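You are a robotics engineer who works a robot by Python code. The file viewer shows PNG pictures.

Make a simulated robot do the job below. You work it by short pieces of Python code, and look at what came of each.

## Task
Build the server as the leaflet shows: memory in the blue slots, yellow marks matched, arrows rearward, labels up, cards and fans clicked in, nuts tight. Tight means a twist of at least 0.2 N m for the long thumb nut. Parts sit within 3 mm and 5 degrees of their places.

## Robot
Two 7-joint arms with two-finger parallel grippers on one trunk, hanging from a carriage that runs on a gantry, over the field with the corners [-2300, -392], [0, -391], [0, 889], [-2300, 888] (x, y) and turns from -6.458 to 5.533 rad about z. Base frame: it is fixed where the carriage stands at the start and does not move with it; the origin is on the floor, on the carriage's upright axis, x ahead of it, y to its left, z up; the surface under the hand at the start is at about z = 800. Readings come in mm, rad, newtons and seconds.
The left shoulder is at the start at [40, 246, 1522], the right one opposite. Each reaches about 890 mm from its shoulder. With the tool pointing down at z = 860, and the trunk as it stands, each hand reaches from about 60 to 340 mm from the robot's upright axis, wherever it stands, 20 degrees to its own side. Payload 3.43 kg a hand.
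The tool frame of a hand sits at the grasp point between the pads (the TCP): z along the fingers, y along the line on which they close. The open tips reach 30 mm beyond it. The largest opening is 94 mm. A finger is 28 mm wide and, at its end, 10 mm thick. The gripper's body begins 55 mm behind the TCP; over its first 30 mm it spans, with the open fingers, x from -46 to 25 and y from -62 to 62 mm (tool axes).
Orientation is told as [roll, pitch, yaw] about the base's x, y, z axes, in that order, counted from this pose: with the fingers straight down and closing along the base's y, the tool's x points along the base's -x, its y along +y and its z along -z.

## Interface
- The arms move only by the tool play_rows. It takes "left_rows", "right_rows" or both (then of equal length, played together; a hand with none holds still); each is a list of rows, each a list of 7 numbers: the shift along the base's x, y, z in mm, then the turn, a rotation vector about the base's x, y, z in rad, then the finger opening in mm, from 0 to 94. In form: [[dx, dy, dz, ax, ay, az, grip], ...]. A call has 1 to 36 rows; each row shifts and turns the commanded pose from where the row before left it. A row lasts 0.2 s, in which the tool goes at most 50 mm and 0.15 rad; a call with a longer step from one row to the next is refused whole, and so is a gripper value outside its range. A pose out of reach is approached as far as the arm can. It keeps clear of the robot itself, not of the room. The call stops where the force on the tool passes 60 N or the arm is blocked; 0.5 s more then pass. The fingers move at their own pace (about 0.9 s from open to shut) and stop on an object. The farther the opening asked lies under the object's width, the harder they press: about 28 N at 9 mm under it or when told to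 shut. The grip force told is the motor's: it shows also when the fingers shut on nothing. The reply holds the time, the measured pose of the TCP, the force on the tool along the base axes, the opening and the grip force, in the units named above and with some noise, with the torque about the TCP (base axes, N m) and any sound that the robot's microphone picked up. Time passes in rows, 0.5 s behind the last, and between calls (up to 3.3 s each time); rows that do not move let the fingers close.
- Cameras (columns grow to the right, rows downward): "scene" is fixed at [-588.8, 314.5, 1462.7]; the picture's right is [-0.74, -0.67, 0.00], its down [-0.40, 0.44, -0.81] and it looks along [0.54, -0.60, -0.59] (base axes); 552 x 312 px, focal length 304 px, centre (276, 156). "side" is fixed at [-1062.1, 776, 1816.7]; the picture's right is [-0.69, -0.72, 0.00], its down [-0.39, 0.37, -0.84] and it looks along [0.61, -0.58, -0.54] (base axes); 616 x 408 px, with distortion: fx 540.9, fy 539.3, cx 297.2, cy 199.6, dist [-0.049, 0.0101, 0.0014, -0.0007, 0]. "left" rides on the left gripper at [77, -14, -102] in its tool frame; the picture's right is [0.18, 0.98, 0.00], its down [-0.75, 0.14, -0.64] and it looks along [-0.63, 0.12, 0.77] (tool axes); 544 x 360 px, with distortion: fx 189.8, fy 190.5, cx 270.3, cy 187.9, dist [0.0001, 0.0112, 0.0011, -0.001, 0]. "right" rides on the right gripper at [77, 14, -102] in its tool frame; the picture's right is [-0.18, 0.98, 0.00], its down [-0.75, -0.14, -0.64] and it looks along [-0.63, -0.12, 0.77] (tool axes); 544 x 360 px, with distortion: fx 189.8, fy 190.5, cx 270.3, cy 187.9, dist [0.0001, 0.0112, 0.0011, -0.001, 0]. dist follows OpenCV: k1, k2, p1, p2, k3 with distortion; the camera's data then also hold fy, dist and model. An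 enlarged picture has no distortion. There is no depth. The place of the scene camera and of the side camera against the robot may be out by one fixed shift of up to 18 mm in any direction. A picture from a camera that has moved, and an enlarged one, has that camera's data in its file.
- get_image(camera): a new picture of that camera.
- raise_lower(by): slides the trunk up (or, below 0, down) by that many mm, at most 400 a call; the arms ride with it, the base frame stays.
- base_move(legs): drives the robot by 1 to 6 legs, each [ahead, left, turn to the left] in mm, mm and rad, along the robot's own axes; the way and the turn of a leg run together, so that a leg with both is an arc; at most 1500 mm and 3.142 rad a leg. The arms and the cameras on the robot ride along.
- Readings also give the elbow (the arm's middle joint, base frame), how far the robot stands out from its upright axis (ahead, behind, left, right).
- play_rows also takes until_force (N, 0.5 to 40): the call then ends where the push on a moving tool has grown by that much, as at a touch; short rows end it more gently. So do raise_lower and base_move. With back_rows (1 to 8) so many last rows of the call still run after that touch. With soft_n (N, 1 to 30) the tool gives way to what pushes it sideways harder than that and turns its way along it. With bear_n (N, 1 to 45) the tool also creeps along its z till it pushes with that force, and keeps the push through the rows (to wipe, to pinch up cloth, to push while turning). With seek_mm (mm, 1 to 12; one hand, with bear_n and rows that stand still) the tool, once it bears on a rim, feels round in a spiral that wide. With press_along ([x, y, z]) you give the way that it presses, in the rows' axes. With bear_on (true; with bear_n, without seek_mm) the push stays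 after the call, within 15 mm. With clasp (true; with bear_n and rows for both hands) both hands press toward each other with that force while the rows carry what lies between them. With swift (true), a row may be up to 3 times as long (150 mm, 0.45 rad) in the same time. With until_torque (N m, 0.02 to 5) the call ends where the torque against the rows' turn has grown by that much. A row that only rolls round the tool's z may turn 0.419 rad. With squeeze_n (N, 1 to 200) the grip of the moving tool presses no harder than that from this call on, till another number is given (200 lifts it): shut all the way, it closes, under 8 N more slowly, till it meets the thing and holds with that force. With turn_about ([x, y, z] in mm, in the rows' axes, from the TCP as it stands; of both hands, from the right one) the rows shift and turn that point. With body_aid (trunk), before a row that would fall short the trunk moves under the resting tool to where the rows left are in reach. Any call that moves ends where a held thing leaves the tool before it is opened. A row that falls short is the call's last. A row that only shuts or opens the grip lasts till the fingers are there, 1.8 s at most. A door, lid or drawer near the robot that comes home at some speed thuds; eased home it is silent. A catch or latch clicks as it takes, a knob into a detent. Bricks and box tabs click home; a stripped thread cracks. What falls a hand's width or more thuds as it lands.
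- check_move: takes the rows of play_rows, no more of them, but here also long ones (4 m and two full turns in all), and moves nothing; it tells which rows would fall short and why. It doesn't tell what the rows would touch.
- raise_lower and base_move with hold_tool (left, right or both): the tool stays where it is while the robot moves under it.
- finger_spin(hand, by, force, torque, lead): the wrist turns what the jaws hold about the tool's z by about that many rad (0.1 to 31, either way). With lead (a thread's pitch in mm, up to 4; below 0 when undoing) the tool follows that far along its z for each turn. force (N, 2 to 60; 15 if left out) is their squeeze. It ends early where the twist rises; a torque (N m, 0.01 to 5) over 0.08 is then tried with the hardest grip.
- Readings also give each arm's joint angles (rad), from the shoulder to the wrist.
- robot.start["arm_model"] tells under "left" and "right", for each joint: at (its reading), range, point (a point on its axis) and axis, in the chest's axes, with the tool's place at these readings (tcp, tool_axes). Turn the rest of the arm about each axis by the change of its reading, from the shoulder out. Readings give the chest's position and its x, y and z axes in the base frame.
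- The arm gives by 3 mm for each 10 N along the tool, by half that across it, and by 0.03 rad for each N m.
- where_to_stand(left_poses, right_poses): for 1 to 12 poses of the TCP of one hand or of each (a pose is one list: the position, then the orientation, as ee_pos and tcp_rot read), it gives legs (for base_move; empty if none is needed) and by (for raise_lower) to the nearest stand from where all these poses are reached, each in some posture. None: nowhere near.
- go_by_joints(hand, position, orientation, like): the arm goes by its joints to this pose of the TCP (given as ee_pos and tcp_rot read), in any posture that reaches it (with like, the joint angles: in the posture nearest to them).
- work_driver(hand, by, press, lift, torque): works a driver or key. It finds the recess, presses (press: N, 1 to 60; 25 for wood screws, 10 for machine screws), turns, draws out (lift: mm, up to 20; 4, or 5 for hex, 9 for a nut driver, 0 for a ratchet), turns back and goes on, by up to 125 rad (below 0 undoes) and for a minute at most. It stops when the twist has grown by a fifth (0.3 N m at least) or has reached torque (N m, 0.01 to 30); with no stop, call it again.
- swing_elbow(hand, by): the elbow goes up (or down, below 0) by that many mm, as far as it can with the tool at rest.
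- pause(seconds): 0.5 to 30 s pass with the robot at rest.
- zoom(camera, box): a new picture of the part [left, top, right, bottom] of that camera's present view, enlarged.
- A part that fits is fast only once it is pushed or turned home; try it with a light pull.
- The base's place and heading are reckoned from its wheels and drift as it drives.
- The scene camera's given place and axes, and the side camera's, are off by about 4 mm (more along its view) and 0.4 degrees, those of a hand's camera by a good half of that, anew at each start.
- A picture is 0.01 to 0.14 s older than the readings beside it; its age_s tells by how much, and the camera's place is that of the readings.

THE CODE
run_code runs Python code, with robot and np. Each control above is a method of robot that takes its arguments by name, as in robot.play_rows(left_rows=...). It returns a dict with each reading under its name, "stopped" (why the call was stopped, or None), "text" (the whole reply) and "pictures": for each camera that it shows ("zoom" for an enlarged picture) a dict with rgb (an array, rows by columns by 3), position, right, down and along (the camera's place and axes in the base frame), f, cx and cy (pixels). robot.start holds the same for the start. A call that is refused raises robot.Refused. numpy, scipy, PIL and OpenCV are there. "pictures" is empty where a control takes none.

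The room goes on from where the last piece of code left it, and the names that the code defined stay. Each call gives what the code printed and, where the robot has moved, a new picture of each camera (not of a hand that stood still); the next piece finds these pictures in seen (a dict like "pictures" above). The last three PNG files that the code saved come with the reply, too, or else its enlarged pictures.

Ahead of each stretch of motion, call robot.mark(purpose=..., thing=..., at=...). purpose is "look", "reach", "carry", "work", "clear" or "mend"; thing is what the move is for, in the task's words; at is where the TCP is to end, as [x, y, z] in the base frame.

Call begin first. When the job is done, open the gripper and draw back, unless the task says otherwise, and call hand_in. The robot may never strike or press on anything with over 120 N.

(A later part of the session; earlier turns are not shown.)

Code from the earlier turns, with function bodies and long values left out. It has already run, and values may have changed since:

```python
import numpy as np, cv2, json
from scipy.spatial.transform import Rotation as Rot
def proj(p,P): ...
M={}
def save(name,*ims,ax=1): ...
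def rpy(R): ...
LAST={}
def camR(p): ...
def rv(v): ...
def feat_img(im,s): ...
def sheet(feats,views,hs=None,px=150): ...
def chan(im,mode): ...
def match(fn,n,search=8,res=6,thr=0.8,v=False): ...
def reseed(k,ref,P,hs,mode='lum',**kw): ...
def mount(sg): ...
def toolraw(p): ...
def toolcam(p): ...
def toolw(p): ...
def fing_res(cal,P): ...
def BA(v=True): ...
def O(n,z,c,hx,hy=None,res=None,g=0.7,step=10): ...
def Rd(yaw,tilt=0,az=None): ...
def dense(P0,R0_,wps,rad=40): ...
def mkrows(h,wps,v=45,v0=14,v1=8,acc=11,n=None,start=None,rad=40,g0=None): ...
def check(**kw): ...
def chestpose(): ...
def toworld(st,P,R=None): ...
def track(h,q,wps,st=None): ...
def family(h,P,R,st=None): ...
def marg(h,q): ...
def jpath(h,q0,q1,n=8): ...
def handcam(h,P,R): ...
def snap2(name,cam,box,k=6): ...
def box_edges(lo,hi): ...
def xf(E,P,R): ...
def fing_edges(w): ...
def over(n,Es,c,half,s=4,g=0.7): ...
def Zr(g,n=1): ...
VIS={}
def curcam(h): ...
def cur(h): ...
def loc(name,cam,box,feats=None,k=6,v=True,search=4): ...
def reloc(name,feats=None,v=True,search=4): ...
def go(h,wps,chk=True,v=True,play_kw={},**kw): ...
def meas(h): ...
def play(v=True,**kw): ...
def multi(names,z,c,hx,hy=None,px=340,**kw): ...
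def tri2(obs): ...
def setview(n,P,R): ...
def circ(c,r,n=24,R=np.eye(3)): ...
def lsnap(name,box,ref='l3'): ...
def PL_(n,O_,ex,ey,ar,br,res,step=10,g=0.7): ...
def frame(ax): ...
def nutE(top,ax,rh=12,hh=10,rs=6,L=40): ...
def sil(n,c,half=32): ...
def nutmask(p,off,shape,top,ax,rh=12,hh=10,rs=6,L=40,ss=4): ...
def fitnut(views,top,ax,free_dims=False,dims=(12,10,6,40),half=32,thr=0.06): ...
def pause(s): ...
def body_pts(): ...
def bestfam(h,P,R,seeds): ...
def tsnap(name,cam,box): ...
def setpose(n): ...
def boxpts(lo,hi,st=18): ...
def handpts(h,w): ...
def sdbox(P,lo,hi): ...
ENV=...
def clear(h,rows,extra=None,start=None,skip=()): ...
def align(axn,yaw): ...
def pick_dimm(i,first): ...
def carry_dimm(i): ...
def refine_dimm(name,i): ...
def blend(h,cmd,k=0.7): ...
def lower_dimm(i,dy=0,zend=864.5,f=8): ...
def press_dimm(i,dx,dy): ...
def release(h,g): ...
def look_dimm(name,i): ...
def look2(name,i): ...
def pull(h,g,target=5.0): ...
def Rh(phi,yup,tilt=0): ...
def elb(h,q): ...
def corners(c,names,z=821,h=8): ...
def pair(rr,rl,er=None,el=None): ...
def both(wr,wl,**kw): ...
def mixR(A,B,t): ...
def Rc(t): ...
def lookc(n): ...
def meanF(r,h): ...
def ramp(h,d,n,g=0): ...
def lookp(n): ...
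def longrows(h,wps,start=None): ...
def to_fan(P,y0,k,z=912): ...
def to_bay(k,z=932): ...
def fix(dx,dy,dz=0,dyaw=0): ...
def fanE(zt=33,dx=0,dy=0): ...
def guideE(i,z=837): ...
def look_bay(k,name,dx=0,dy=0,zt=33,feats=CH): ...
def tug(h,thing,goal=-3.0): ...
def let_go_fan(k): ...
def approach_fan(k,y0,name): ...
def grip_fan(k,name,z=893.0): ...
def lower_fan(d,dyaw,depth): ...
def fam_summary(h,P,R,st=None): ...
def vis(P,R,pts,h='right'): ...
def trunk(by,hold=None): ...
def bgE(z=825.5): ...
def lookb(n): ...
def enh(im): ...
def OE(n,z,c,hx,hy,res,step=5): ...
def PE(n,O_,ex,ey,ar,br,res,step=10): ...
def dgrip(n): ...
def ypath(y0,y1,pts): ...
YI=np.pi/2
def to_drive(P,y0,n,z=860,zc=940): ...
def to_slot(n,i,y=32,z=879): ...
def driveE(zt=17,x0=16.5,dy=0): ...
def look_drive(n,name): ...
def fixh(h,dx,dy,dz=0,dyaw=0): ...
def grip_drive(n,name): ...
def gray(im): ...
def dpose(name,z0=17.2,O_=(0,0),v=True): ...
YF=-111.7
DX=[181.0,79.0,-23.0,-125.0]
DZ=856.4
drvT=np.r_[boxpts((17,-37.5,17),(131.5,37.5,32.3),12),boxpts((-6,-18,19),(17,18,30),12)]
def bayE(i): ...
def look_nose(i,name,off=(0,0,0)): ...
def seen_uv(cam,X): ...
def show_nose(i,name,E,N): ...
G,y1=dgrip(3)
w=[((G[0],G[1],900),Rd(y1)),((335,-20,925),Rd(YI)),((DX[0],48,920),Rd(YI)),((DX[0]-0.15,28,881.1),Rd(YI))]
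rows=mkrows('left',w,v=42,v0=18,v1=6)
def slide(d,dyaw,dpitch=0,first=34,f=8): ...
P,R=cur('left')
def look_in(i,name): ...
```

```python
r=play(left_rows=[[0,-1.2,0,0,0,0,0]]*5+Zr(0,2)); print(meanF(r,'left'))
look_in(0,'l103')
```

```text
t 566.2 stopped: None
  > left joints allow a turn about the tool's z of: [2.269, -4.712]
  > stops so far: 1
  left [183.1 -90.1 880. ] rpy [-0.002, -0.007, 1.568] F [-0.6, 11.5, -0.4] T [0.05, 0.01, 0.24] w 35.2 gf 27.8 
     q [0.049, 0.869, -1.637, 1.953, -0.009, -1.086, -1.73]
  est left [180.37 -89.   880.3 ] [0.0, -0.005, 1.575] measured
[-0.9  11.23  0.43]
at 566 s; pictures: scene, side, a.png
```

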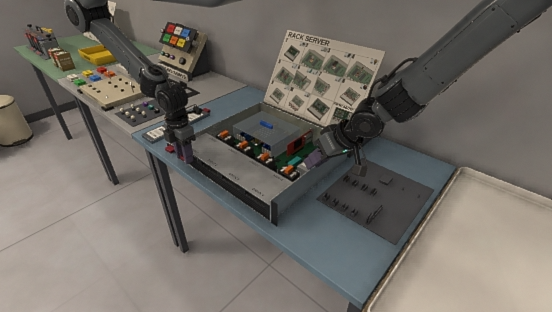

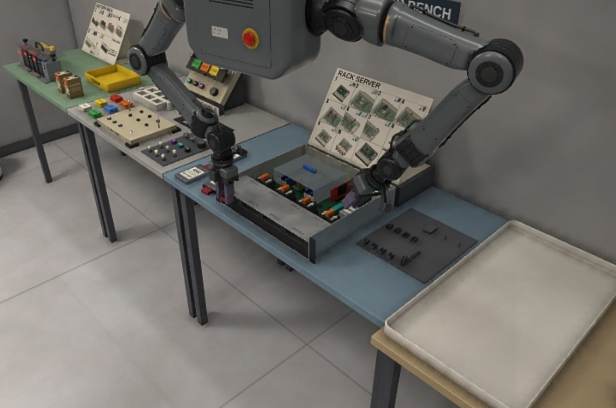

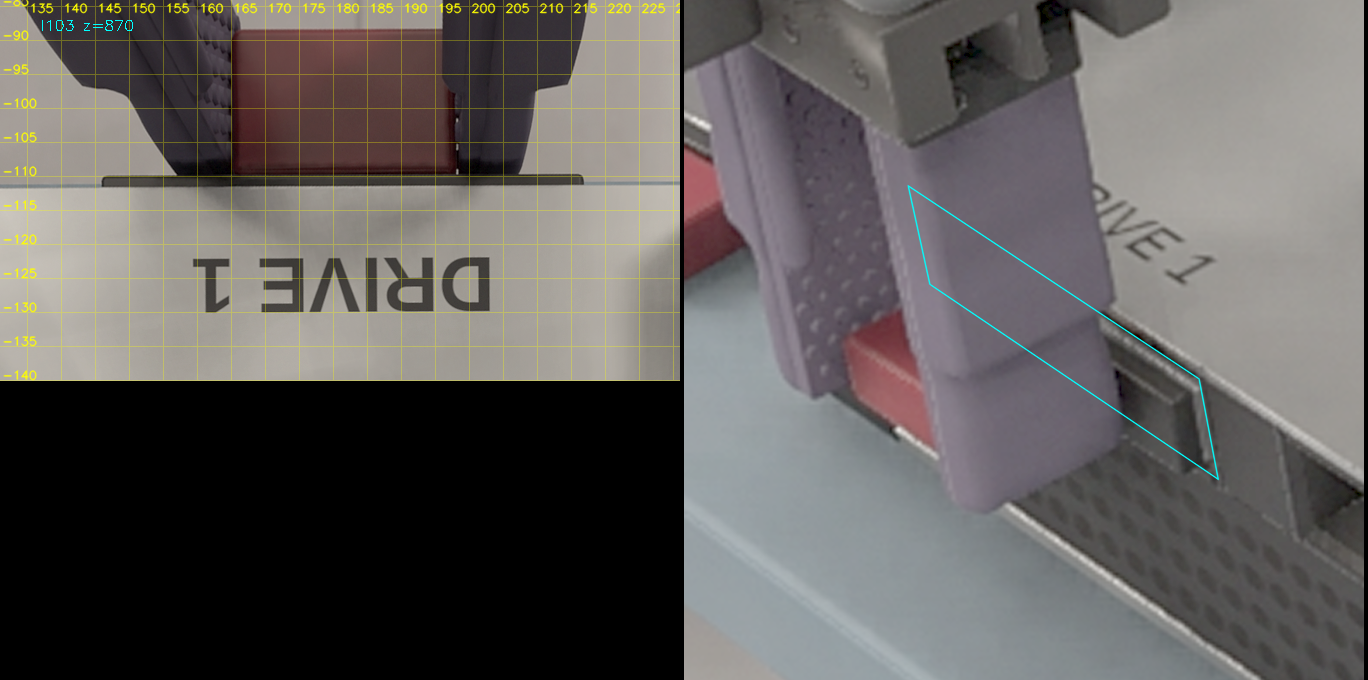

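```python
r=play(left_rows=[[0,-1.5,0,0,0,0,0]]*5+Zr(0,2)); print(meanF(r,'left'))
look_in(0,'l104')
```

```text
t 567.7 stopped: None
  > left joints allow a turn about the tool's z of: [2.443, -4.712]
  > stops so far: 1
  left [182.4 -91.1 881.5] rpy [-0.002, -0.02, 1.564] F [-1.4, 19.2, 0.4] T [0.26, 0.0, 0.2] w 35.6 gf 28.1 
     q [0.038, 0.867, -1.599, 1.953, -0.075, -1.089, -1.7]
  est left [180.17 -90.01 881.88] [-0.0, -0.019, 1.569] measured
[-1.22 19.34  0.23]
at 568 s; pictures: scene, side, a.png
```

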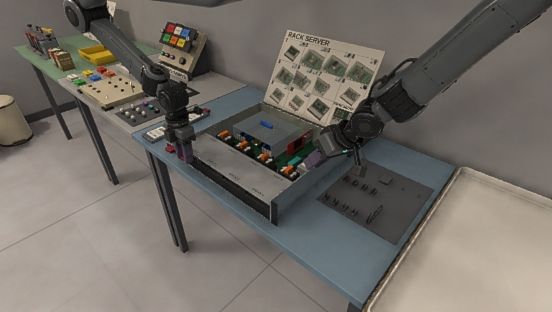

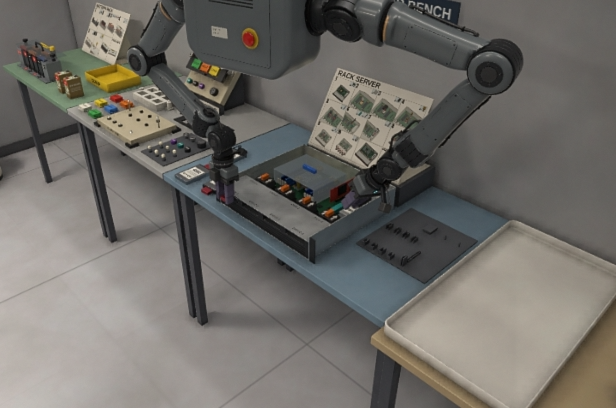

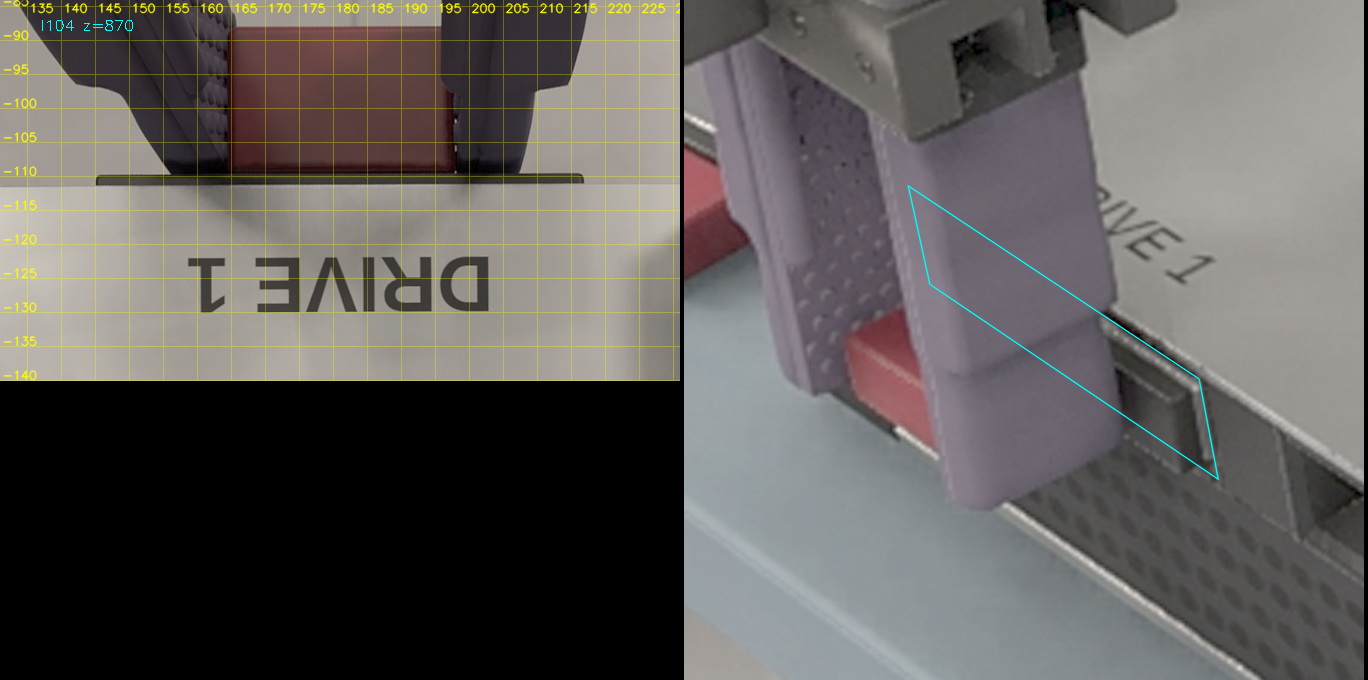

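```python
robot.mark(purpose='clear',thing='drive 1',at=[DX[0],-88,935])
play(left_rows=[[0,4.2,0,0,0,0,0]]*3+Zr(50))
look_in(0,'l105'); ENV['earL']=((243,-114,800),(266,-109,886))
ENV['dr1']=((DX[0]-38,-112,848),(DX[0]+38,-83,864))
P,R=cur('left'); G,y1=dgrip(1)
w=[((P[0],P[1]+6,935),Rd(YI),52),((G[0]+3,G[1],935),Rd(y1),52),((G[0]+1,G[1],858),Rd(y1),52)]
rows=mkrows('left',w,rad=30); clear('left',rows); check(left_rows=rows)
```

```text
t 569.0 stopped: None
  > left joints allow a turn about the tool's z of: [2.269, -4.712]
  > stops so far: 1
  left [183.  -93.2 879.7] rpy [-0.001, -0.005, 1.567] F [0.3, 1.1, -0.5] T [0.01, 0.01, 0.03] w 50.2 gf 0.1 
     q [0.052, 0.871, -1.641, 1.951, -0.007, -1.08, -1.733]
  est left [180.5  -92.06 880.64] [0.001, -0.003, 1.572] measured
left clear: {'table': (26, 10), 'wallL': (19, 5), 'cover': (7, 1), 'earL': (19, 4), 'dr1': (-1, 1)}
check: every row is in reach
at 569 s; pictures: scene, right, left, side, a.png
```

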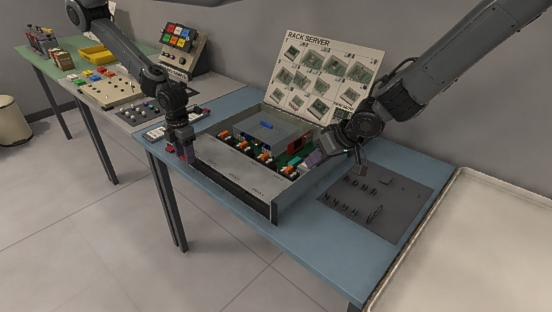

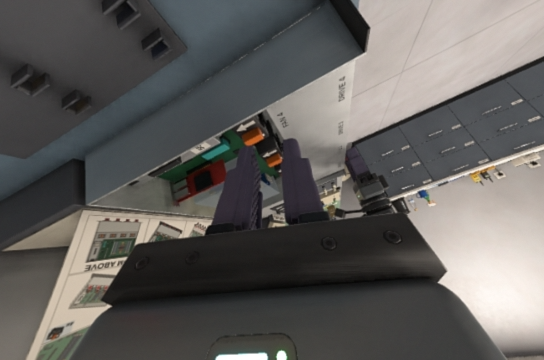

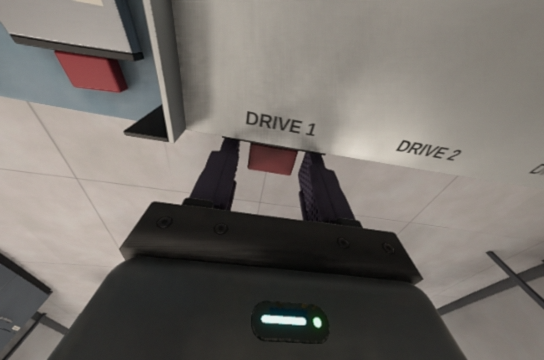

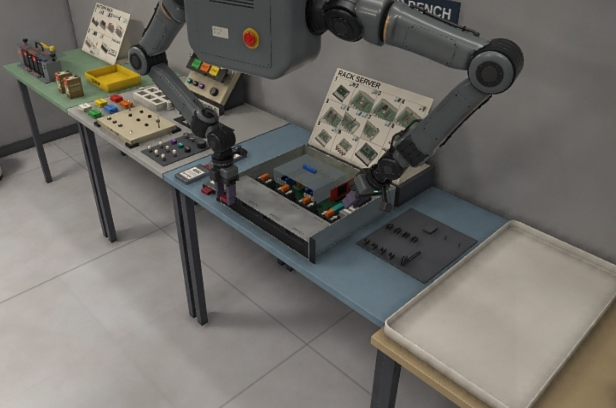

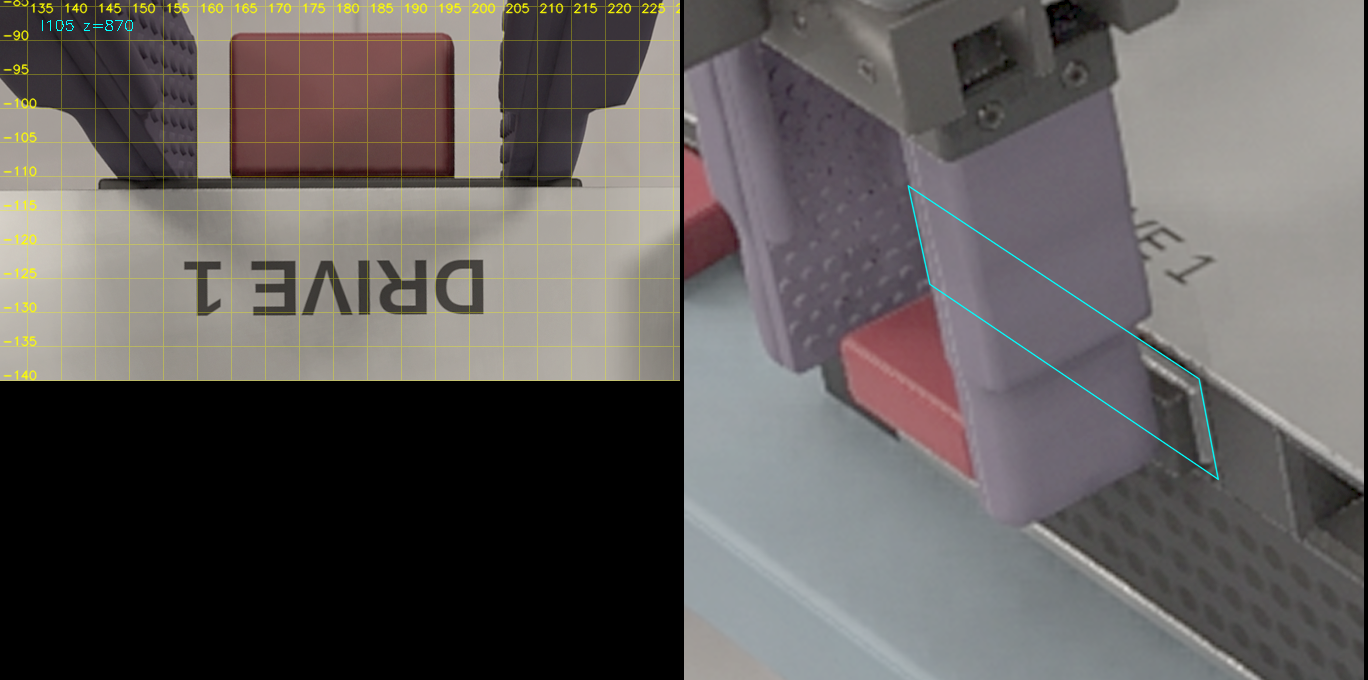

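```python
P,R=cur('left'); VIS['left']=(LAST['clock'],(P+[1.2,0,0],R)); P,R=cur('left')
robot.mark(purpose='reach',thing='drive 2',at=G.tolist())
w=[((P[0],P[1]+7,P[2]+6),Rd(YI),52),((P[0],P[1]+10,938),Rd(YI),52),((G[0]+3,G[1],938),Rd(y1),52),((G[0]+1,G[1],858),Rd(y1),52)]
go('left',w,rad=30,v0=8); look_drive(1,'l106')
tsnap('l106','left',[130,0,440,220]); P,R=cur('left'); t,R_=dpose('l106T',z0=41)
```

```text
t 571.7 stopped: None
  > left joints allow a turn about the tool's z of: [1.571, -6.283]
  > stops so far: 1
  left [ 329.7 -111.9  857.3] rpy [-0.002, 0.003, 1.637] F [-0.2, 0.7, 0.6] T [-0.02, 0.0, 0.01] w 52.5 gf 0.0 
     q [0.094, 1.122, -1.539, 1.85, -0.157, -0.726, -1.618]
  est left [ 328.82 -110.61  858.  ] [0.0, 0.0, 1.648] commanded (measured differs by [ 0.3 -0.  -0.7])
l106T cc 0.956 turn mrad [  0.8   4.1 -11.8] face [17.36 -0.65 48.82] nose [131.36  -2.    48.35]
at 572 s; pictures: scene, left, side, a.png
```

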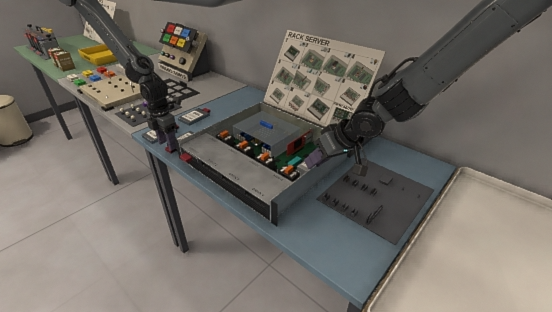

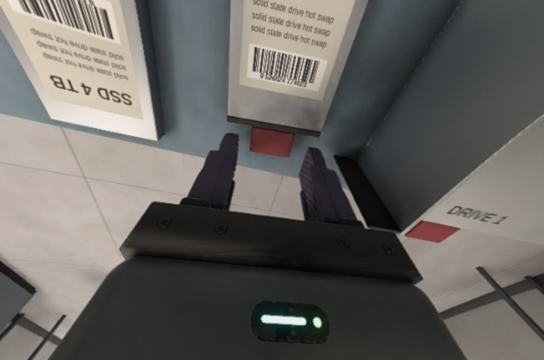

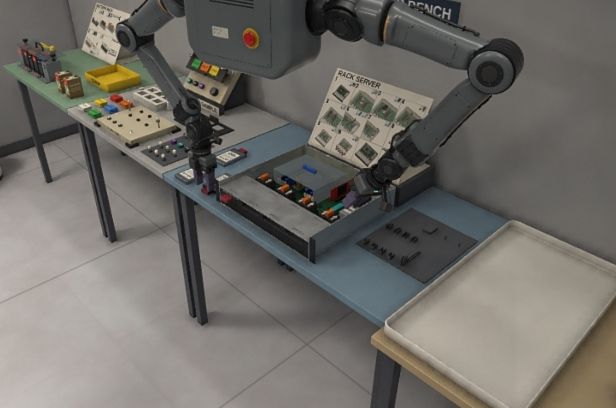

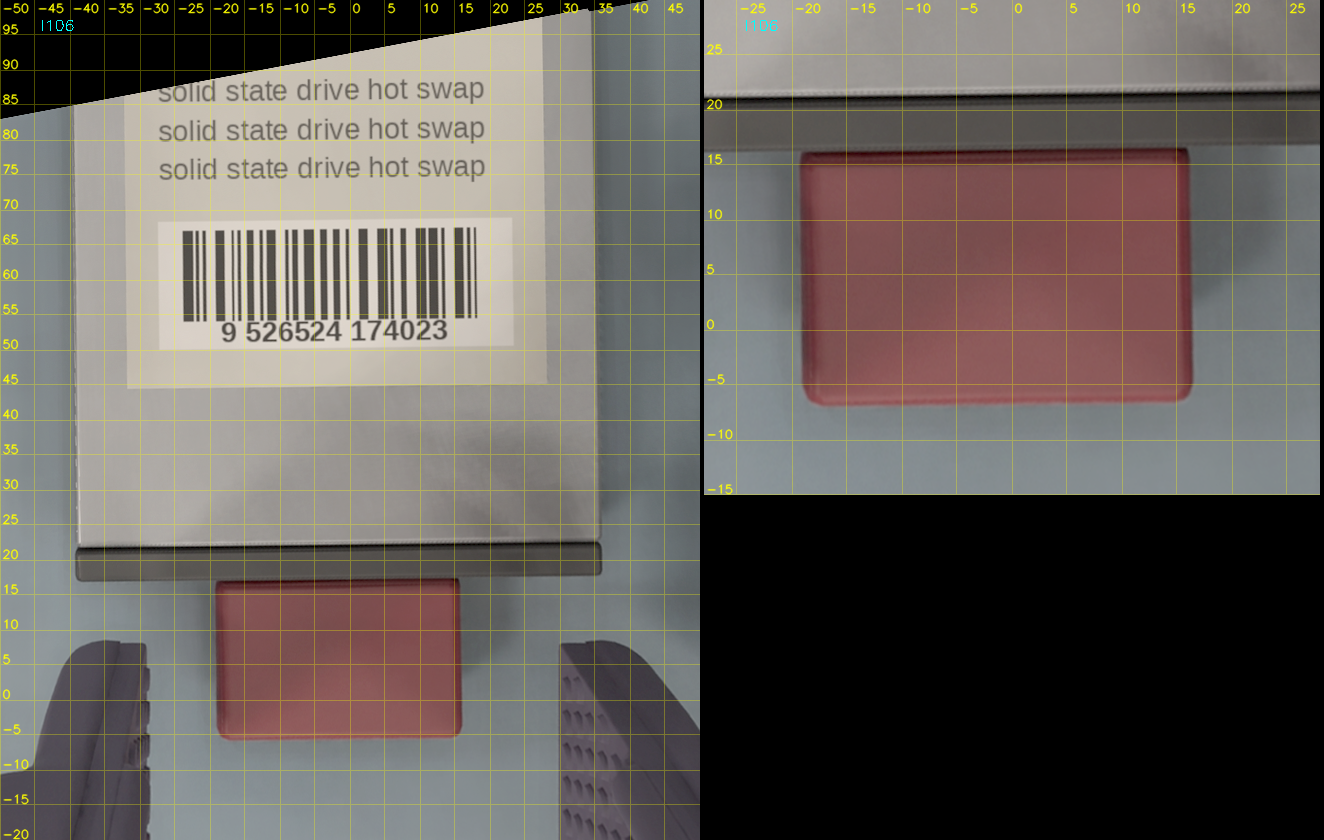

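```python
def grip_by_label(n,t,R_,name):
    P,R=cur('left'); G,y1=dgrip(n); Gp=P+R@t; rz=Rot.from_matrix(R_).as_rotvec()*[0.5,0.5,1]; Rg=R@rv(rz)
    rows=mkrows('left',[(Gp,Rg,50)],v=7,v0=6,v1=3); play(left_rows=rows,until_force=8)
    if LAST['stopped']: return
    play(left_rows=Zr(0)); tsnap(name,'left',[130,0,440,220]); t2,R2=dpose(name+'T')
    a=y1-np.pi; Gw=G-0.9*np.array([np.cos(a),np.sin(a),0])+[0,0,0.2]; Rw=Rd(y1)@R2.T; VIS['left']=(LAST['clock'],(Gw-Rw@t2,Rw)); print('hand',cur('left')[0],'measured',meas('left')[0])
    save('a.png',PL_(name+'T',[0,0,17.2],[0,1,0],[1,0,0],(-50,50),(-20,100),5,5,0.6))
grip_by_label(1,t,R_,'l107')
P,R=cur('left')
def carry_w(P,R,i,mid): return [((P[0]+2,P[1],905),R)]+mid+[((DX[i],52,925),Rd(YI)),((DX[i]-0.15,28,881.3),Rd(YI))]
w=carry_w(P,R,1,[((P[0]-5,45,935),Rd(YI))])
rows=mkrows('left',w,v=42,v0=8,v1=6); print(len(rows)); clear('left',rows,extra=drvT); check(left_rows=rows)
```

```text
t 573.2 stopped: None
  > left joints allow a turn about the tool's z of: [1.745, -6.283]
  > stops so far: 1
  left [ 331.3 -113.2  833.5] rpy [-0.005, 0.006, 1.658] F [-0.7, 0.5, -0.3] T [0.01, -0.01, -0.02] w 50.2 gf 0.0 
     q [0.086, 1.068, -1.539, 1.759, -0.14, -0.691, -1.618]
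  est left [ 329.08 -110.46  833.81] [-0.0, 0.002, 1.659] commanded (measured differs by [ 0.8 -1.2  1.3])
t 574.3 stopped: None
  > left joints allow a turn about the tool's z of: [1.745, -6.283]
  > stops so far: 1
  left [ 331.2 -113.3  833.5] rpy [-0.005, 0.006, 1.658] F [0.2, 0.0, 0.1] T [0.0, 0.05, 0.0] w 35.6 gf 28.5 
     q [0.086, 1.068, -1.541, 1.761, -0.14, -0.691, -1.618]
  est left [ 329.08 -110.46  833.81] [-0.0, 0.002, 1.659] commanded (measured differs by [-0.1 -0.1 -0. ])
l107T cc 0.953 turn mrad [ 0.5 -6.6 10.9] face [17.93 -0.03 25.08] nose [131.92   1.22  25.83]
hand [ 327.63 -109.03  834.46] measured [ 330.57 -112.46  834.15]
16
left clear: {'table': (8, 1), 'wallL': (30, 9), 'cover': (8, 16), 'earL': (15, 1), 'dr1': (27, 16)}
check: every row is in reach
at 574 s; pictures: scene, left, side, a.png
```

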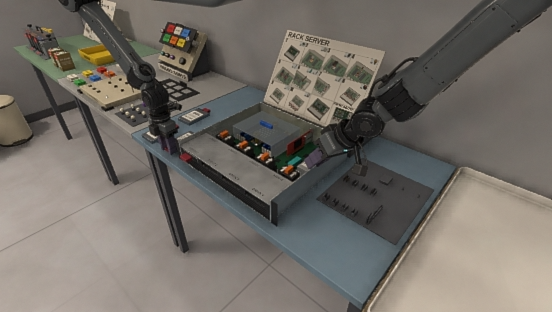

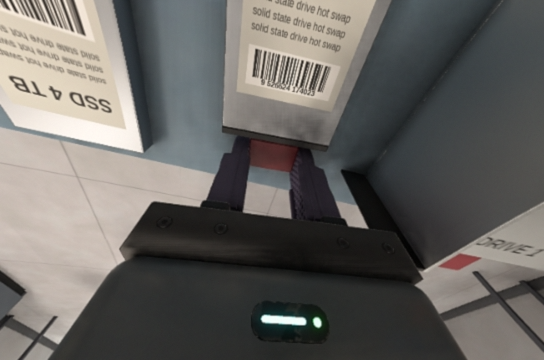

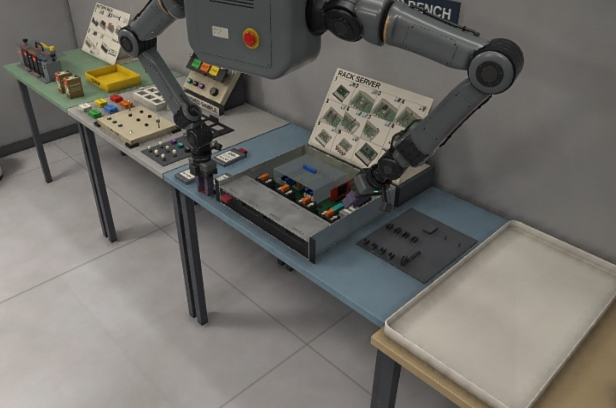

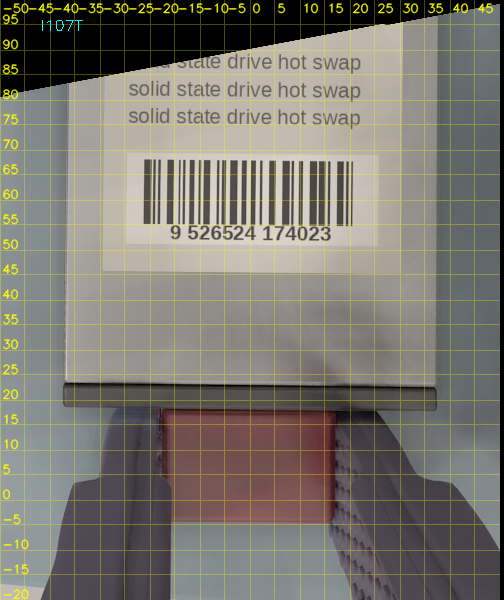

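```python
P,R=cur('left'); Pm,Rm=meas('left'); VIS['left']=(LAST['clock'],((P+Pm)/2,Rot.from_matrix(np.array([R,Rm])).mean().as_matrix())); P,R=cur('left')
robot.mark(purpose='carry',thing='drive 2',at=[DX[1],28,881])
w=carry_w(P,R,1,[((P[0]-5,45,935),Rd(YI))]); w[-1]=((DX[1]-0.5,29,881.8),Rd(YI))
go('left',w,v0=8,v1=6)
N,F=look_nose(1,'l108')
```

```text
t 577.9 stopped: None
  > left joints allow a turn about the tool's z of: [2.967, -6.283]
  > stops so far: 1
  left [ 80.8  27.9 881.9] rpy [0.001, -0.004, 1.567] F [0.6, 0.1, -1.5] T [0.13, 0.01, 0.03] w 35.6 gf 27.7 
     q [-0.304, 0.579, -1.751, 1.751, 0.887, -1.054, -2.436]
  est left [ 78.5  29.  881.8] [0.0, 0.0, 1.571] commanded (measured differs by [0.7 1.  0.4])
l108T cc 0.933 turn mrad [-7.2 -5.8 10.4] face [18.    0.02 25.28] nose [131.99   1.21  25.93]
nose [  77.29 -102.99  855.87] face [ 78.48  11.   856.52] bay 79.0 -111.7 856.4
at 578 s; pictures: scene, left, side, a.png, b.png
```

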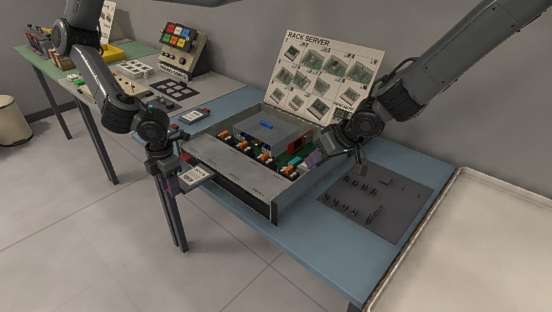

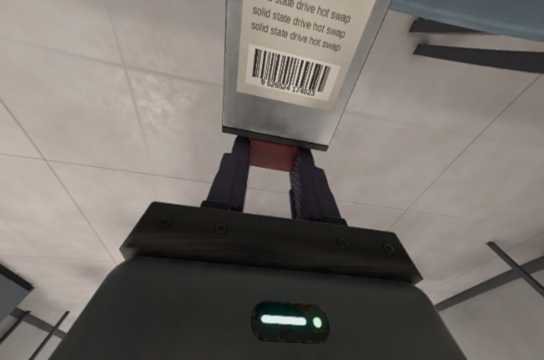

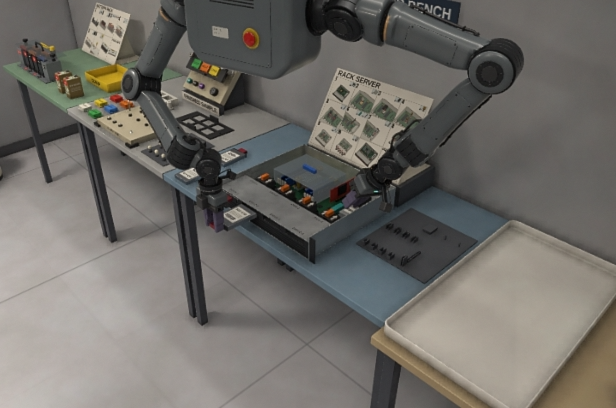

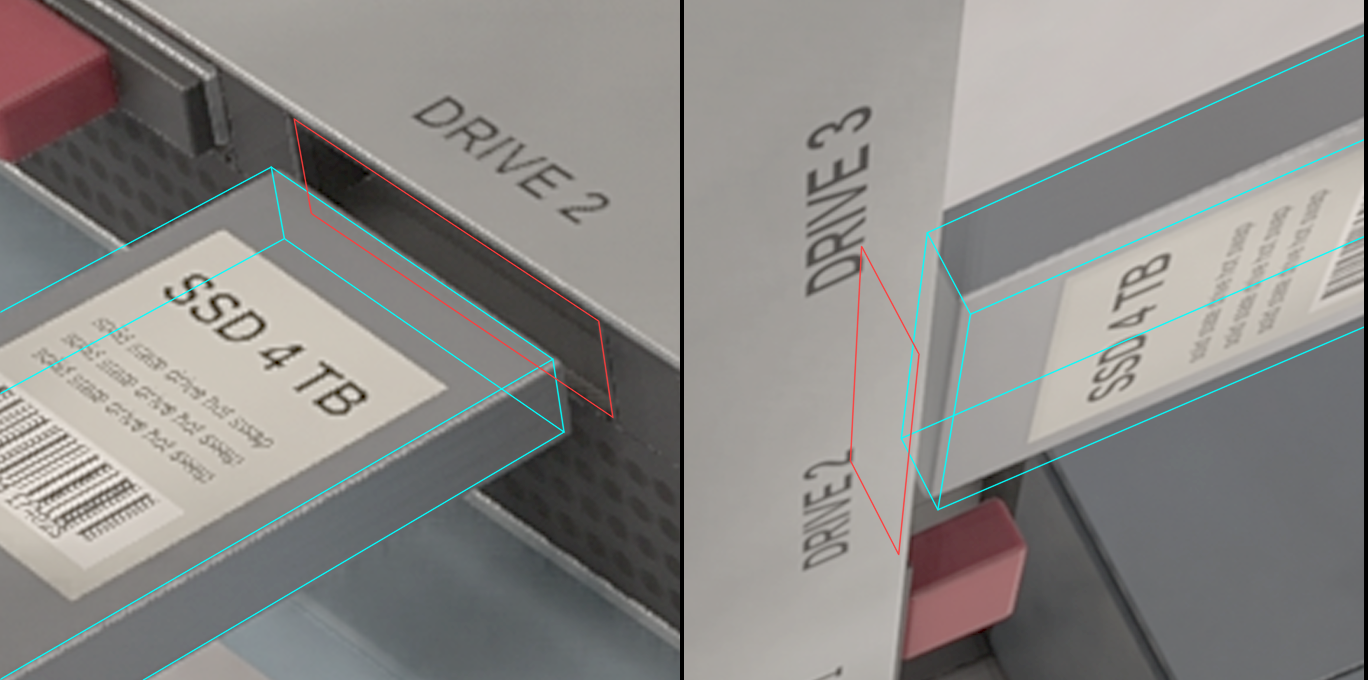

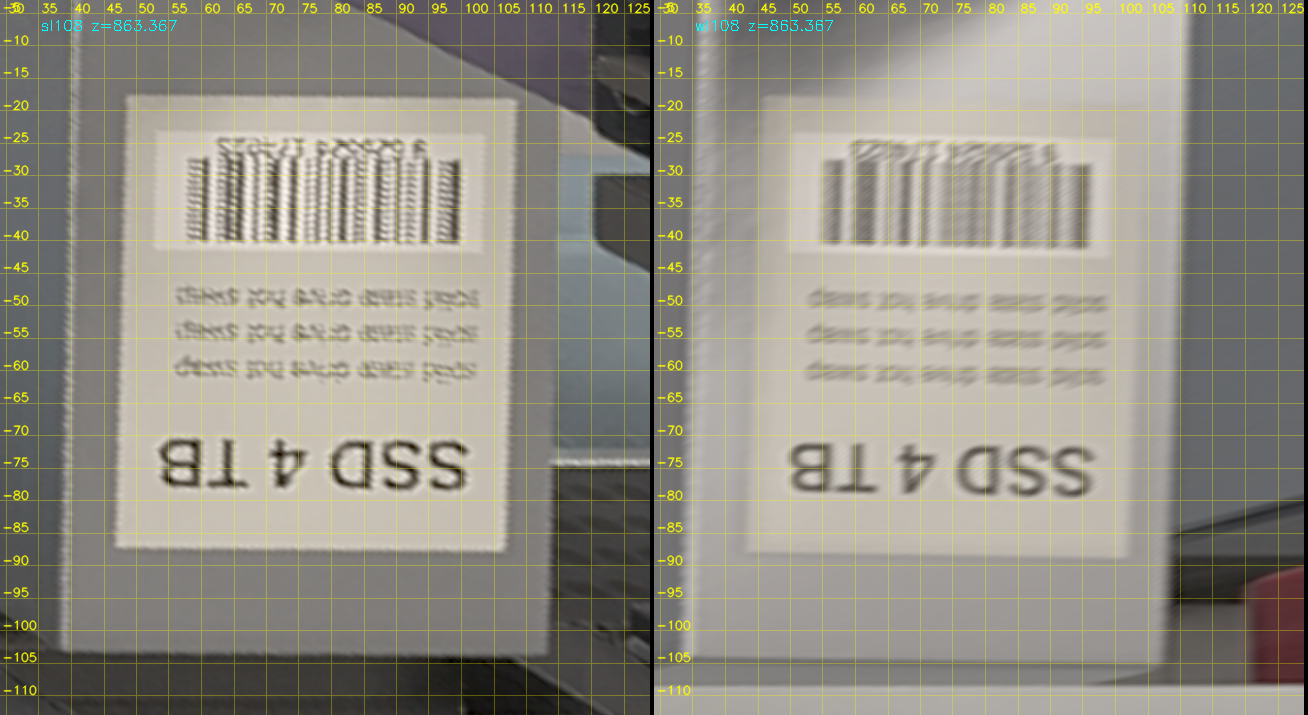

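```python
print(cur('left'),meas('left'))
print(rpy(cur('left')[1]),rpy(meas('left')[1]))
print(drvT.min(0),drvT.max(0))
print({k:ENV[k] for k in ['d1','d2','d3','d4','dholder','dr1','ear','earL']})
```

```text
(array([ 78.5,  29. , 881.8]), array([[-0., -1.,  0.],
       [-1.,  0., -0.],
       [-0., -0., -1.]])) (array([ 80.68,  28.33, 882.08]), array([[-0., -1., -0.],
       [-1.,  0.,  0.],
       [-0.,  0., -1.]]))
[0.   0.   1.57] [ 0.   -0.    1.57]
[ -6.  -37.5  17. ] [131.5  37.5  32.3]
{'d1': ((174, -466, 812), (180, -332, 845)), 'd2': ((150, -466, 812), (156.5, -332, 845)), 'd3': ((50, -466, 812), (56.5, -332, 845)), 'd4': ((26, -466, 812), (32.5, -332, 845)), 'dholder': ((-352, -425, 800), (-238, -278, 822)), 'dr1': ((143.0, -112, 848), (219.0, -83, 864)), 'ear': ((-210, -114, 800), (-184, -109, 886)), 'earL': ((243, -114, 800), (266, -109, 886))}
at 578 s; pictures: none, as the robot has not moved
```

```python
robot.mark(purpose='carry',thing='drive into bay 2',at=[77,27,884])
play(left_rows=[[-0.9,-1,1.1,-0.004,0,0.0075,0]]*2,until_force=6)
N,F=look_nose(1,'l109')
```

```text
t 578.7 stopped: None
  > left joints allow a turn about the tool's z of: [2.967, -6.283]
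  > stops so far: 1
  left [ 77.7  25.3 883.6] rpy [-0.003, 0.005, 1.583] F [-0.4, -0.3, -1.4] T [0.09, -0.02, -0.04] w 35.6 gf 27.6 
     q [-0.3, 0.565, -1.765, 1.747, 0.932, -1.058, -2.452]
  est left [ 76.7  27.  884. ] [0.0, 0.008, 1.586] commanded (measured differs by [-0.6 -0.2 -0.4])
l109T cc 0.974 turn mrad [-5.2 -2.5 10.3] face [18.02  0.01 25.42] nose [132.02   1.19  25.7 ]
nose [  77.49 -105.22  859.36] face [ 76.96   8.78 858.73] bay 79.0 -111.7 856.4
at 579 s; pictures: scene, side, a.png, b.png
```

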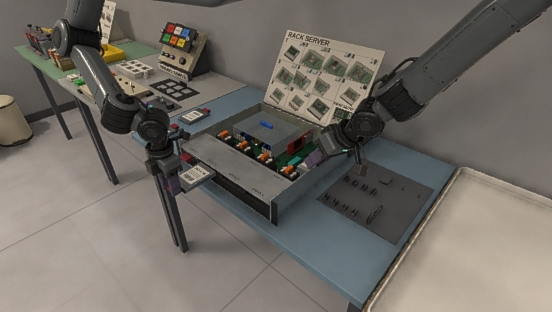

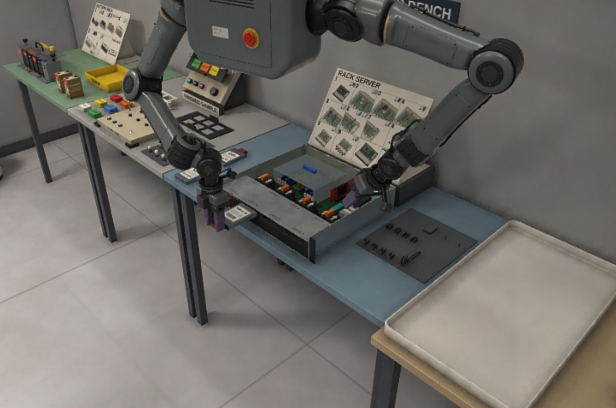

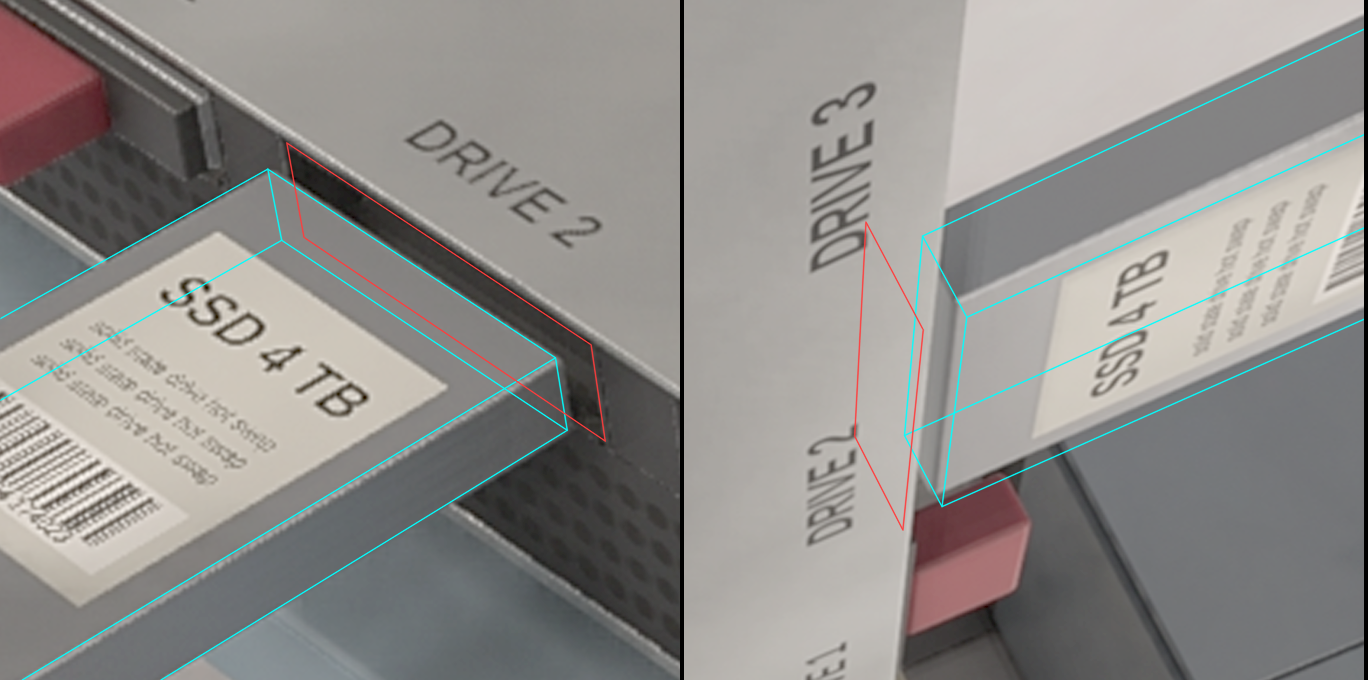

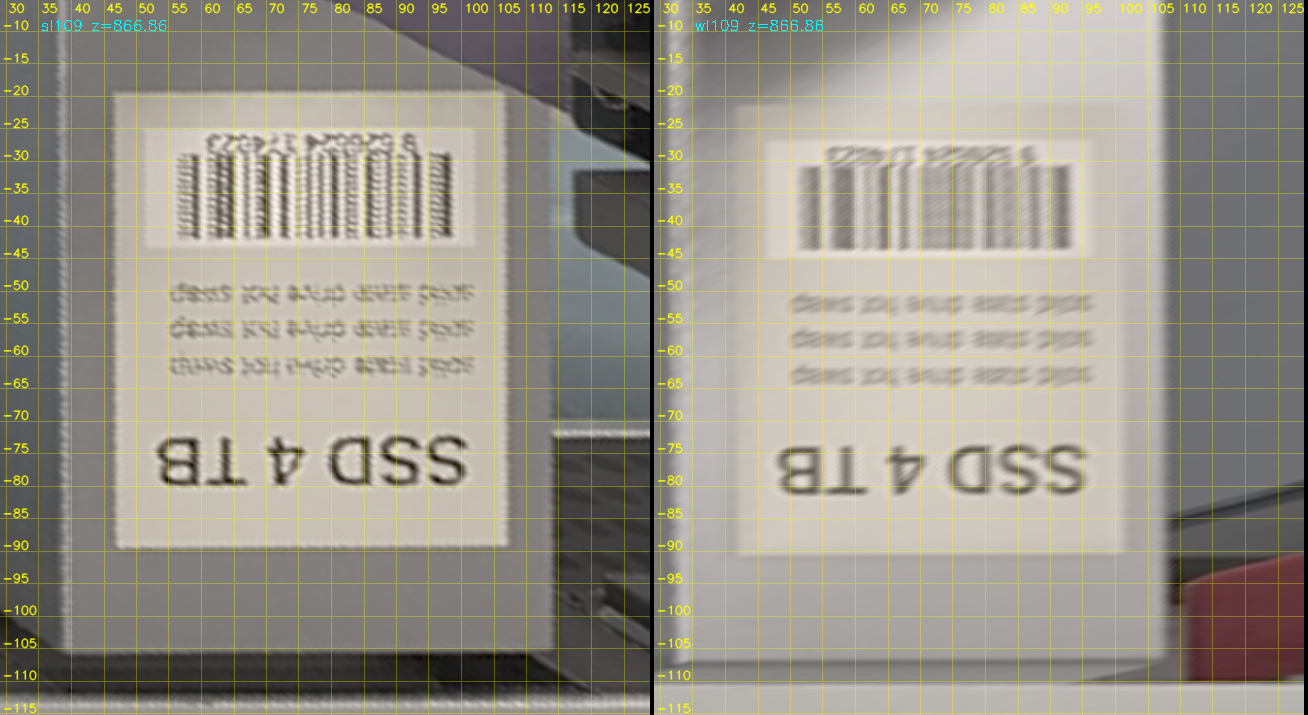

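```python
print(M['wl109']['position'],M['sl109']['position'])
c=seen_uv('side',[79,-80,860]); print(c)
snap2('dl109','side',[int(c[0]-34),int(c[1]-34),int(c[0]+34),int(c[1]+34)])
save('a.png',O('sl109',863.6,(79,-65),50,55,res=6.5,step=5),O('dl109',863.6,(79,-65),50,55,res=6.5,step=5))
save('b.png',O('wl109',863.6,(79,-65),50,55,res=6.5,step=5),O('l109',863.6,(79,-65),50,55,res=6.5,step=5))
save('c.png',O('l109',870,(79,-120),60,25,res=5.5,step=5),O('sl109',870,(79,-120),60,25,res=5.5,step=5))
```

```text
[-359.09 -203.27 1032.59] [-585.82  308.15 1458.37]
[357.83 136.8 ]
at 579 s; pictures: a.png, b.png, c.png
```

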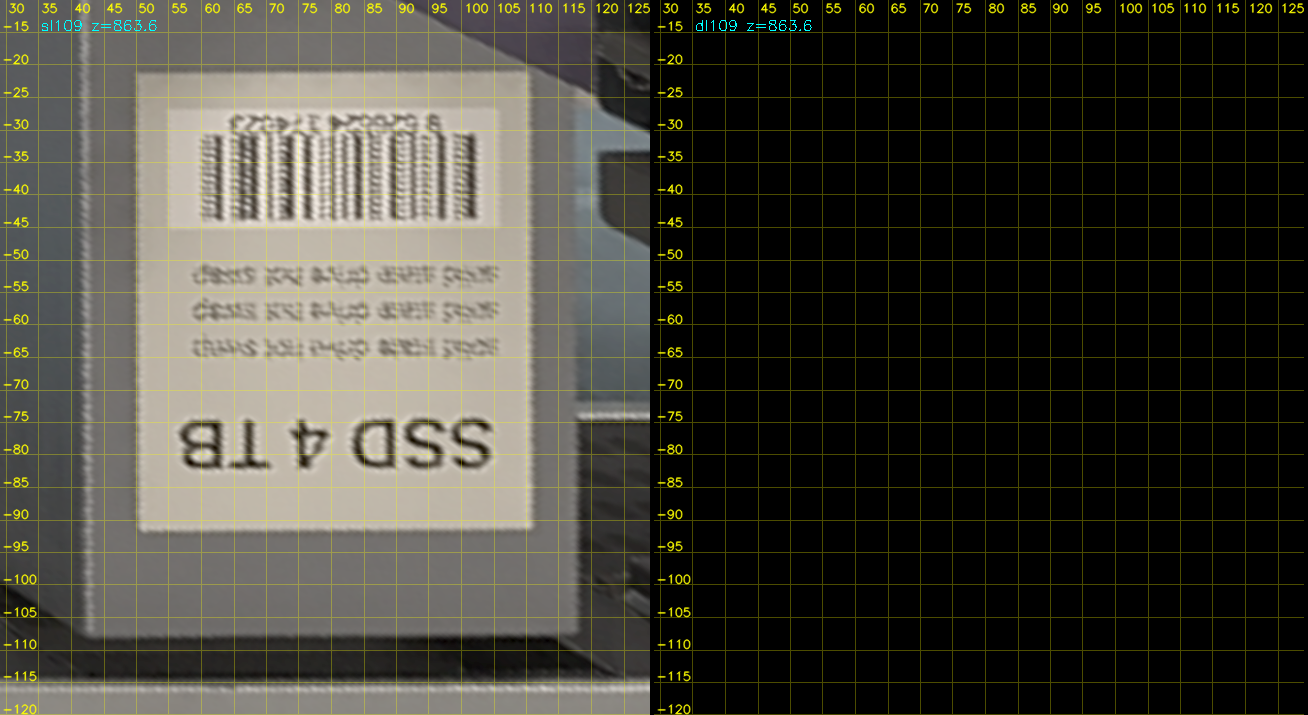

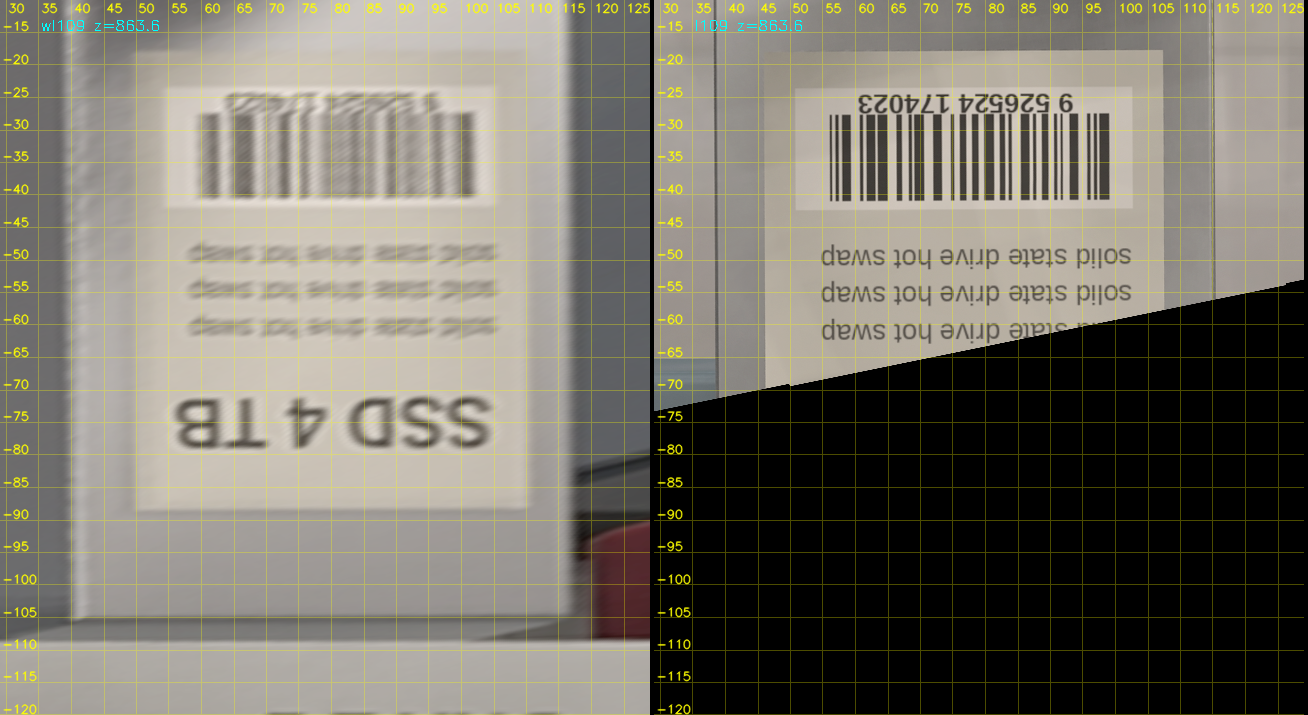

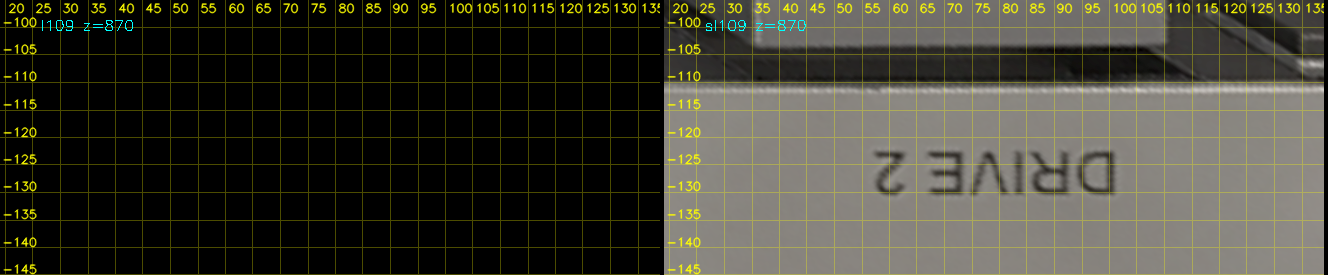

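```python
snap2('w109b','right',[200,60,420,280])
c=seen_uv('right',[79,-115,868]); print(c, seen_uv('right',[181,-115,868]), seen_uv('right',[-23,-115,868]))
save('a.png',O('wl109',870,(79,-120),60,25,res=10,step=5))
save('b.png',O('sl109',870,(79,-120),60,25,res=10,step=5))
save('c.png',PL_('sl109',[79,YF,DZ],[-1,0,0],[0,0,1],(-60,60),(-25,25),10,5,0.5))
print([k for k in M if k[-3:] in('104','105','106','107','108','103','102','101','100')])
```

```text
[344.23 146.46] [343.12 161.15] [345.95 123.73]
['l100', 'sl100', 'wl100', 'l101', 'l102', 'sl102', 'l103', 'sl103', 'l104', 'sl104', 'l105', 'sl105', 'l106', 'l107', 'l108', 'sl108', 'wl108']
at 579 s; pictures: a.png, b.png, c.png
```

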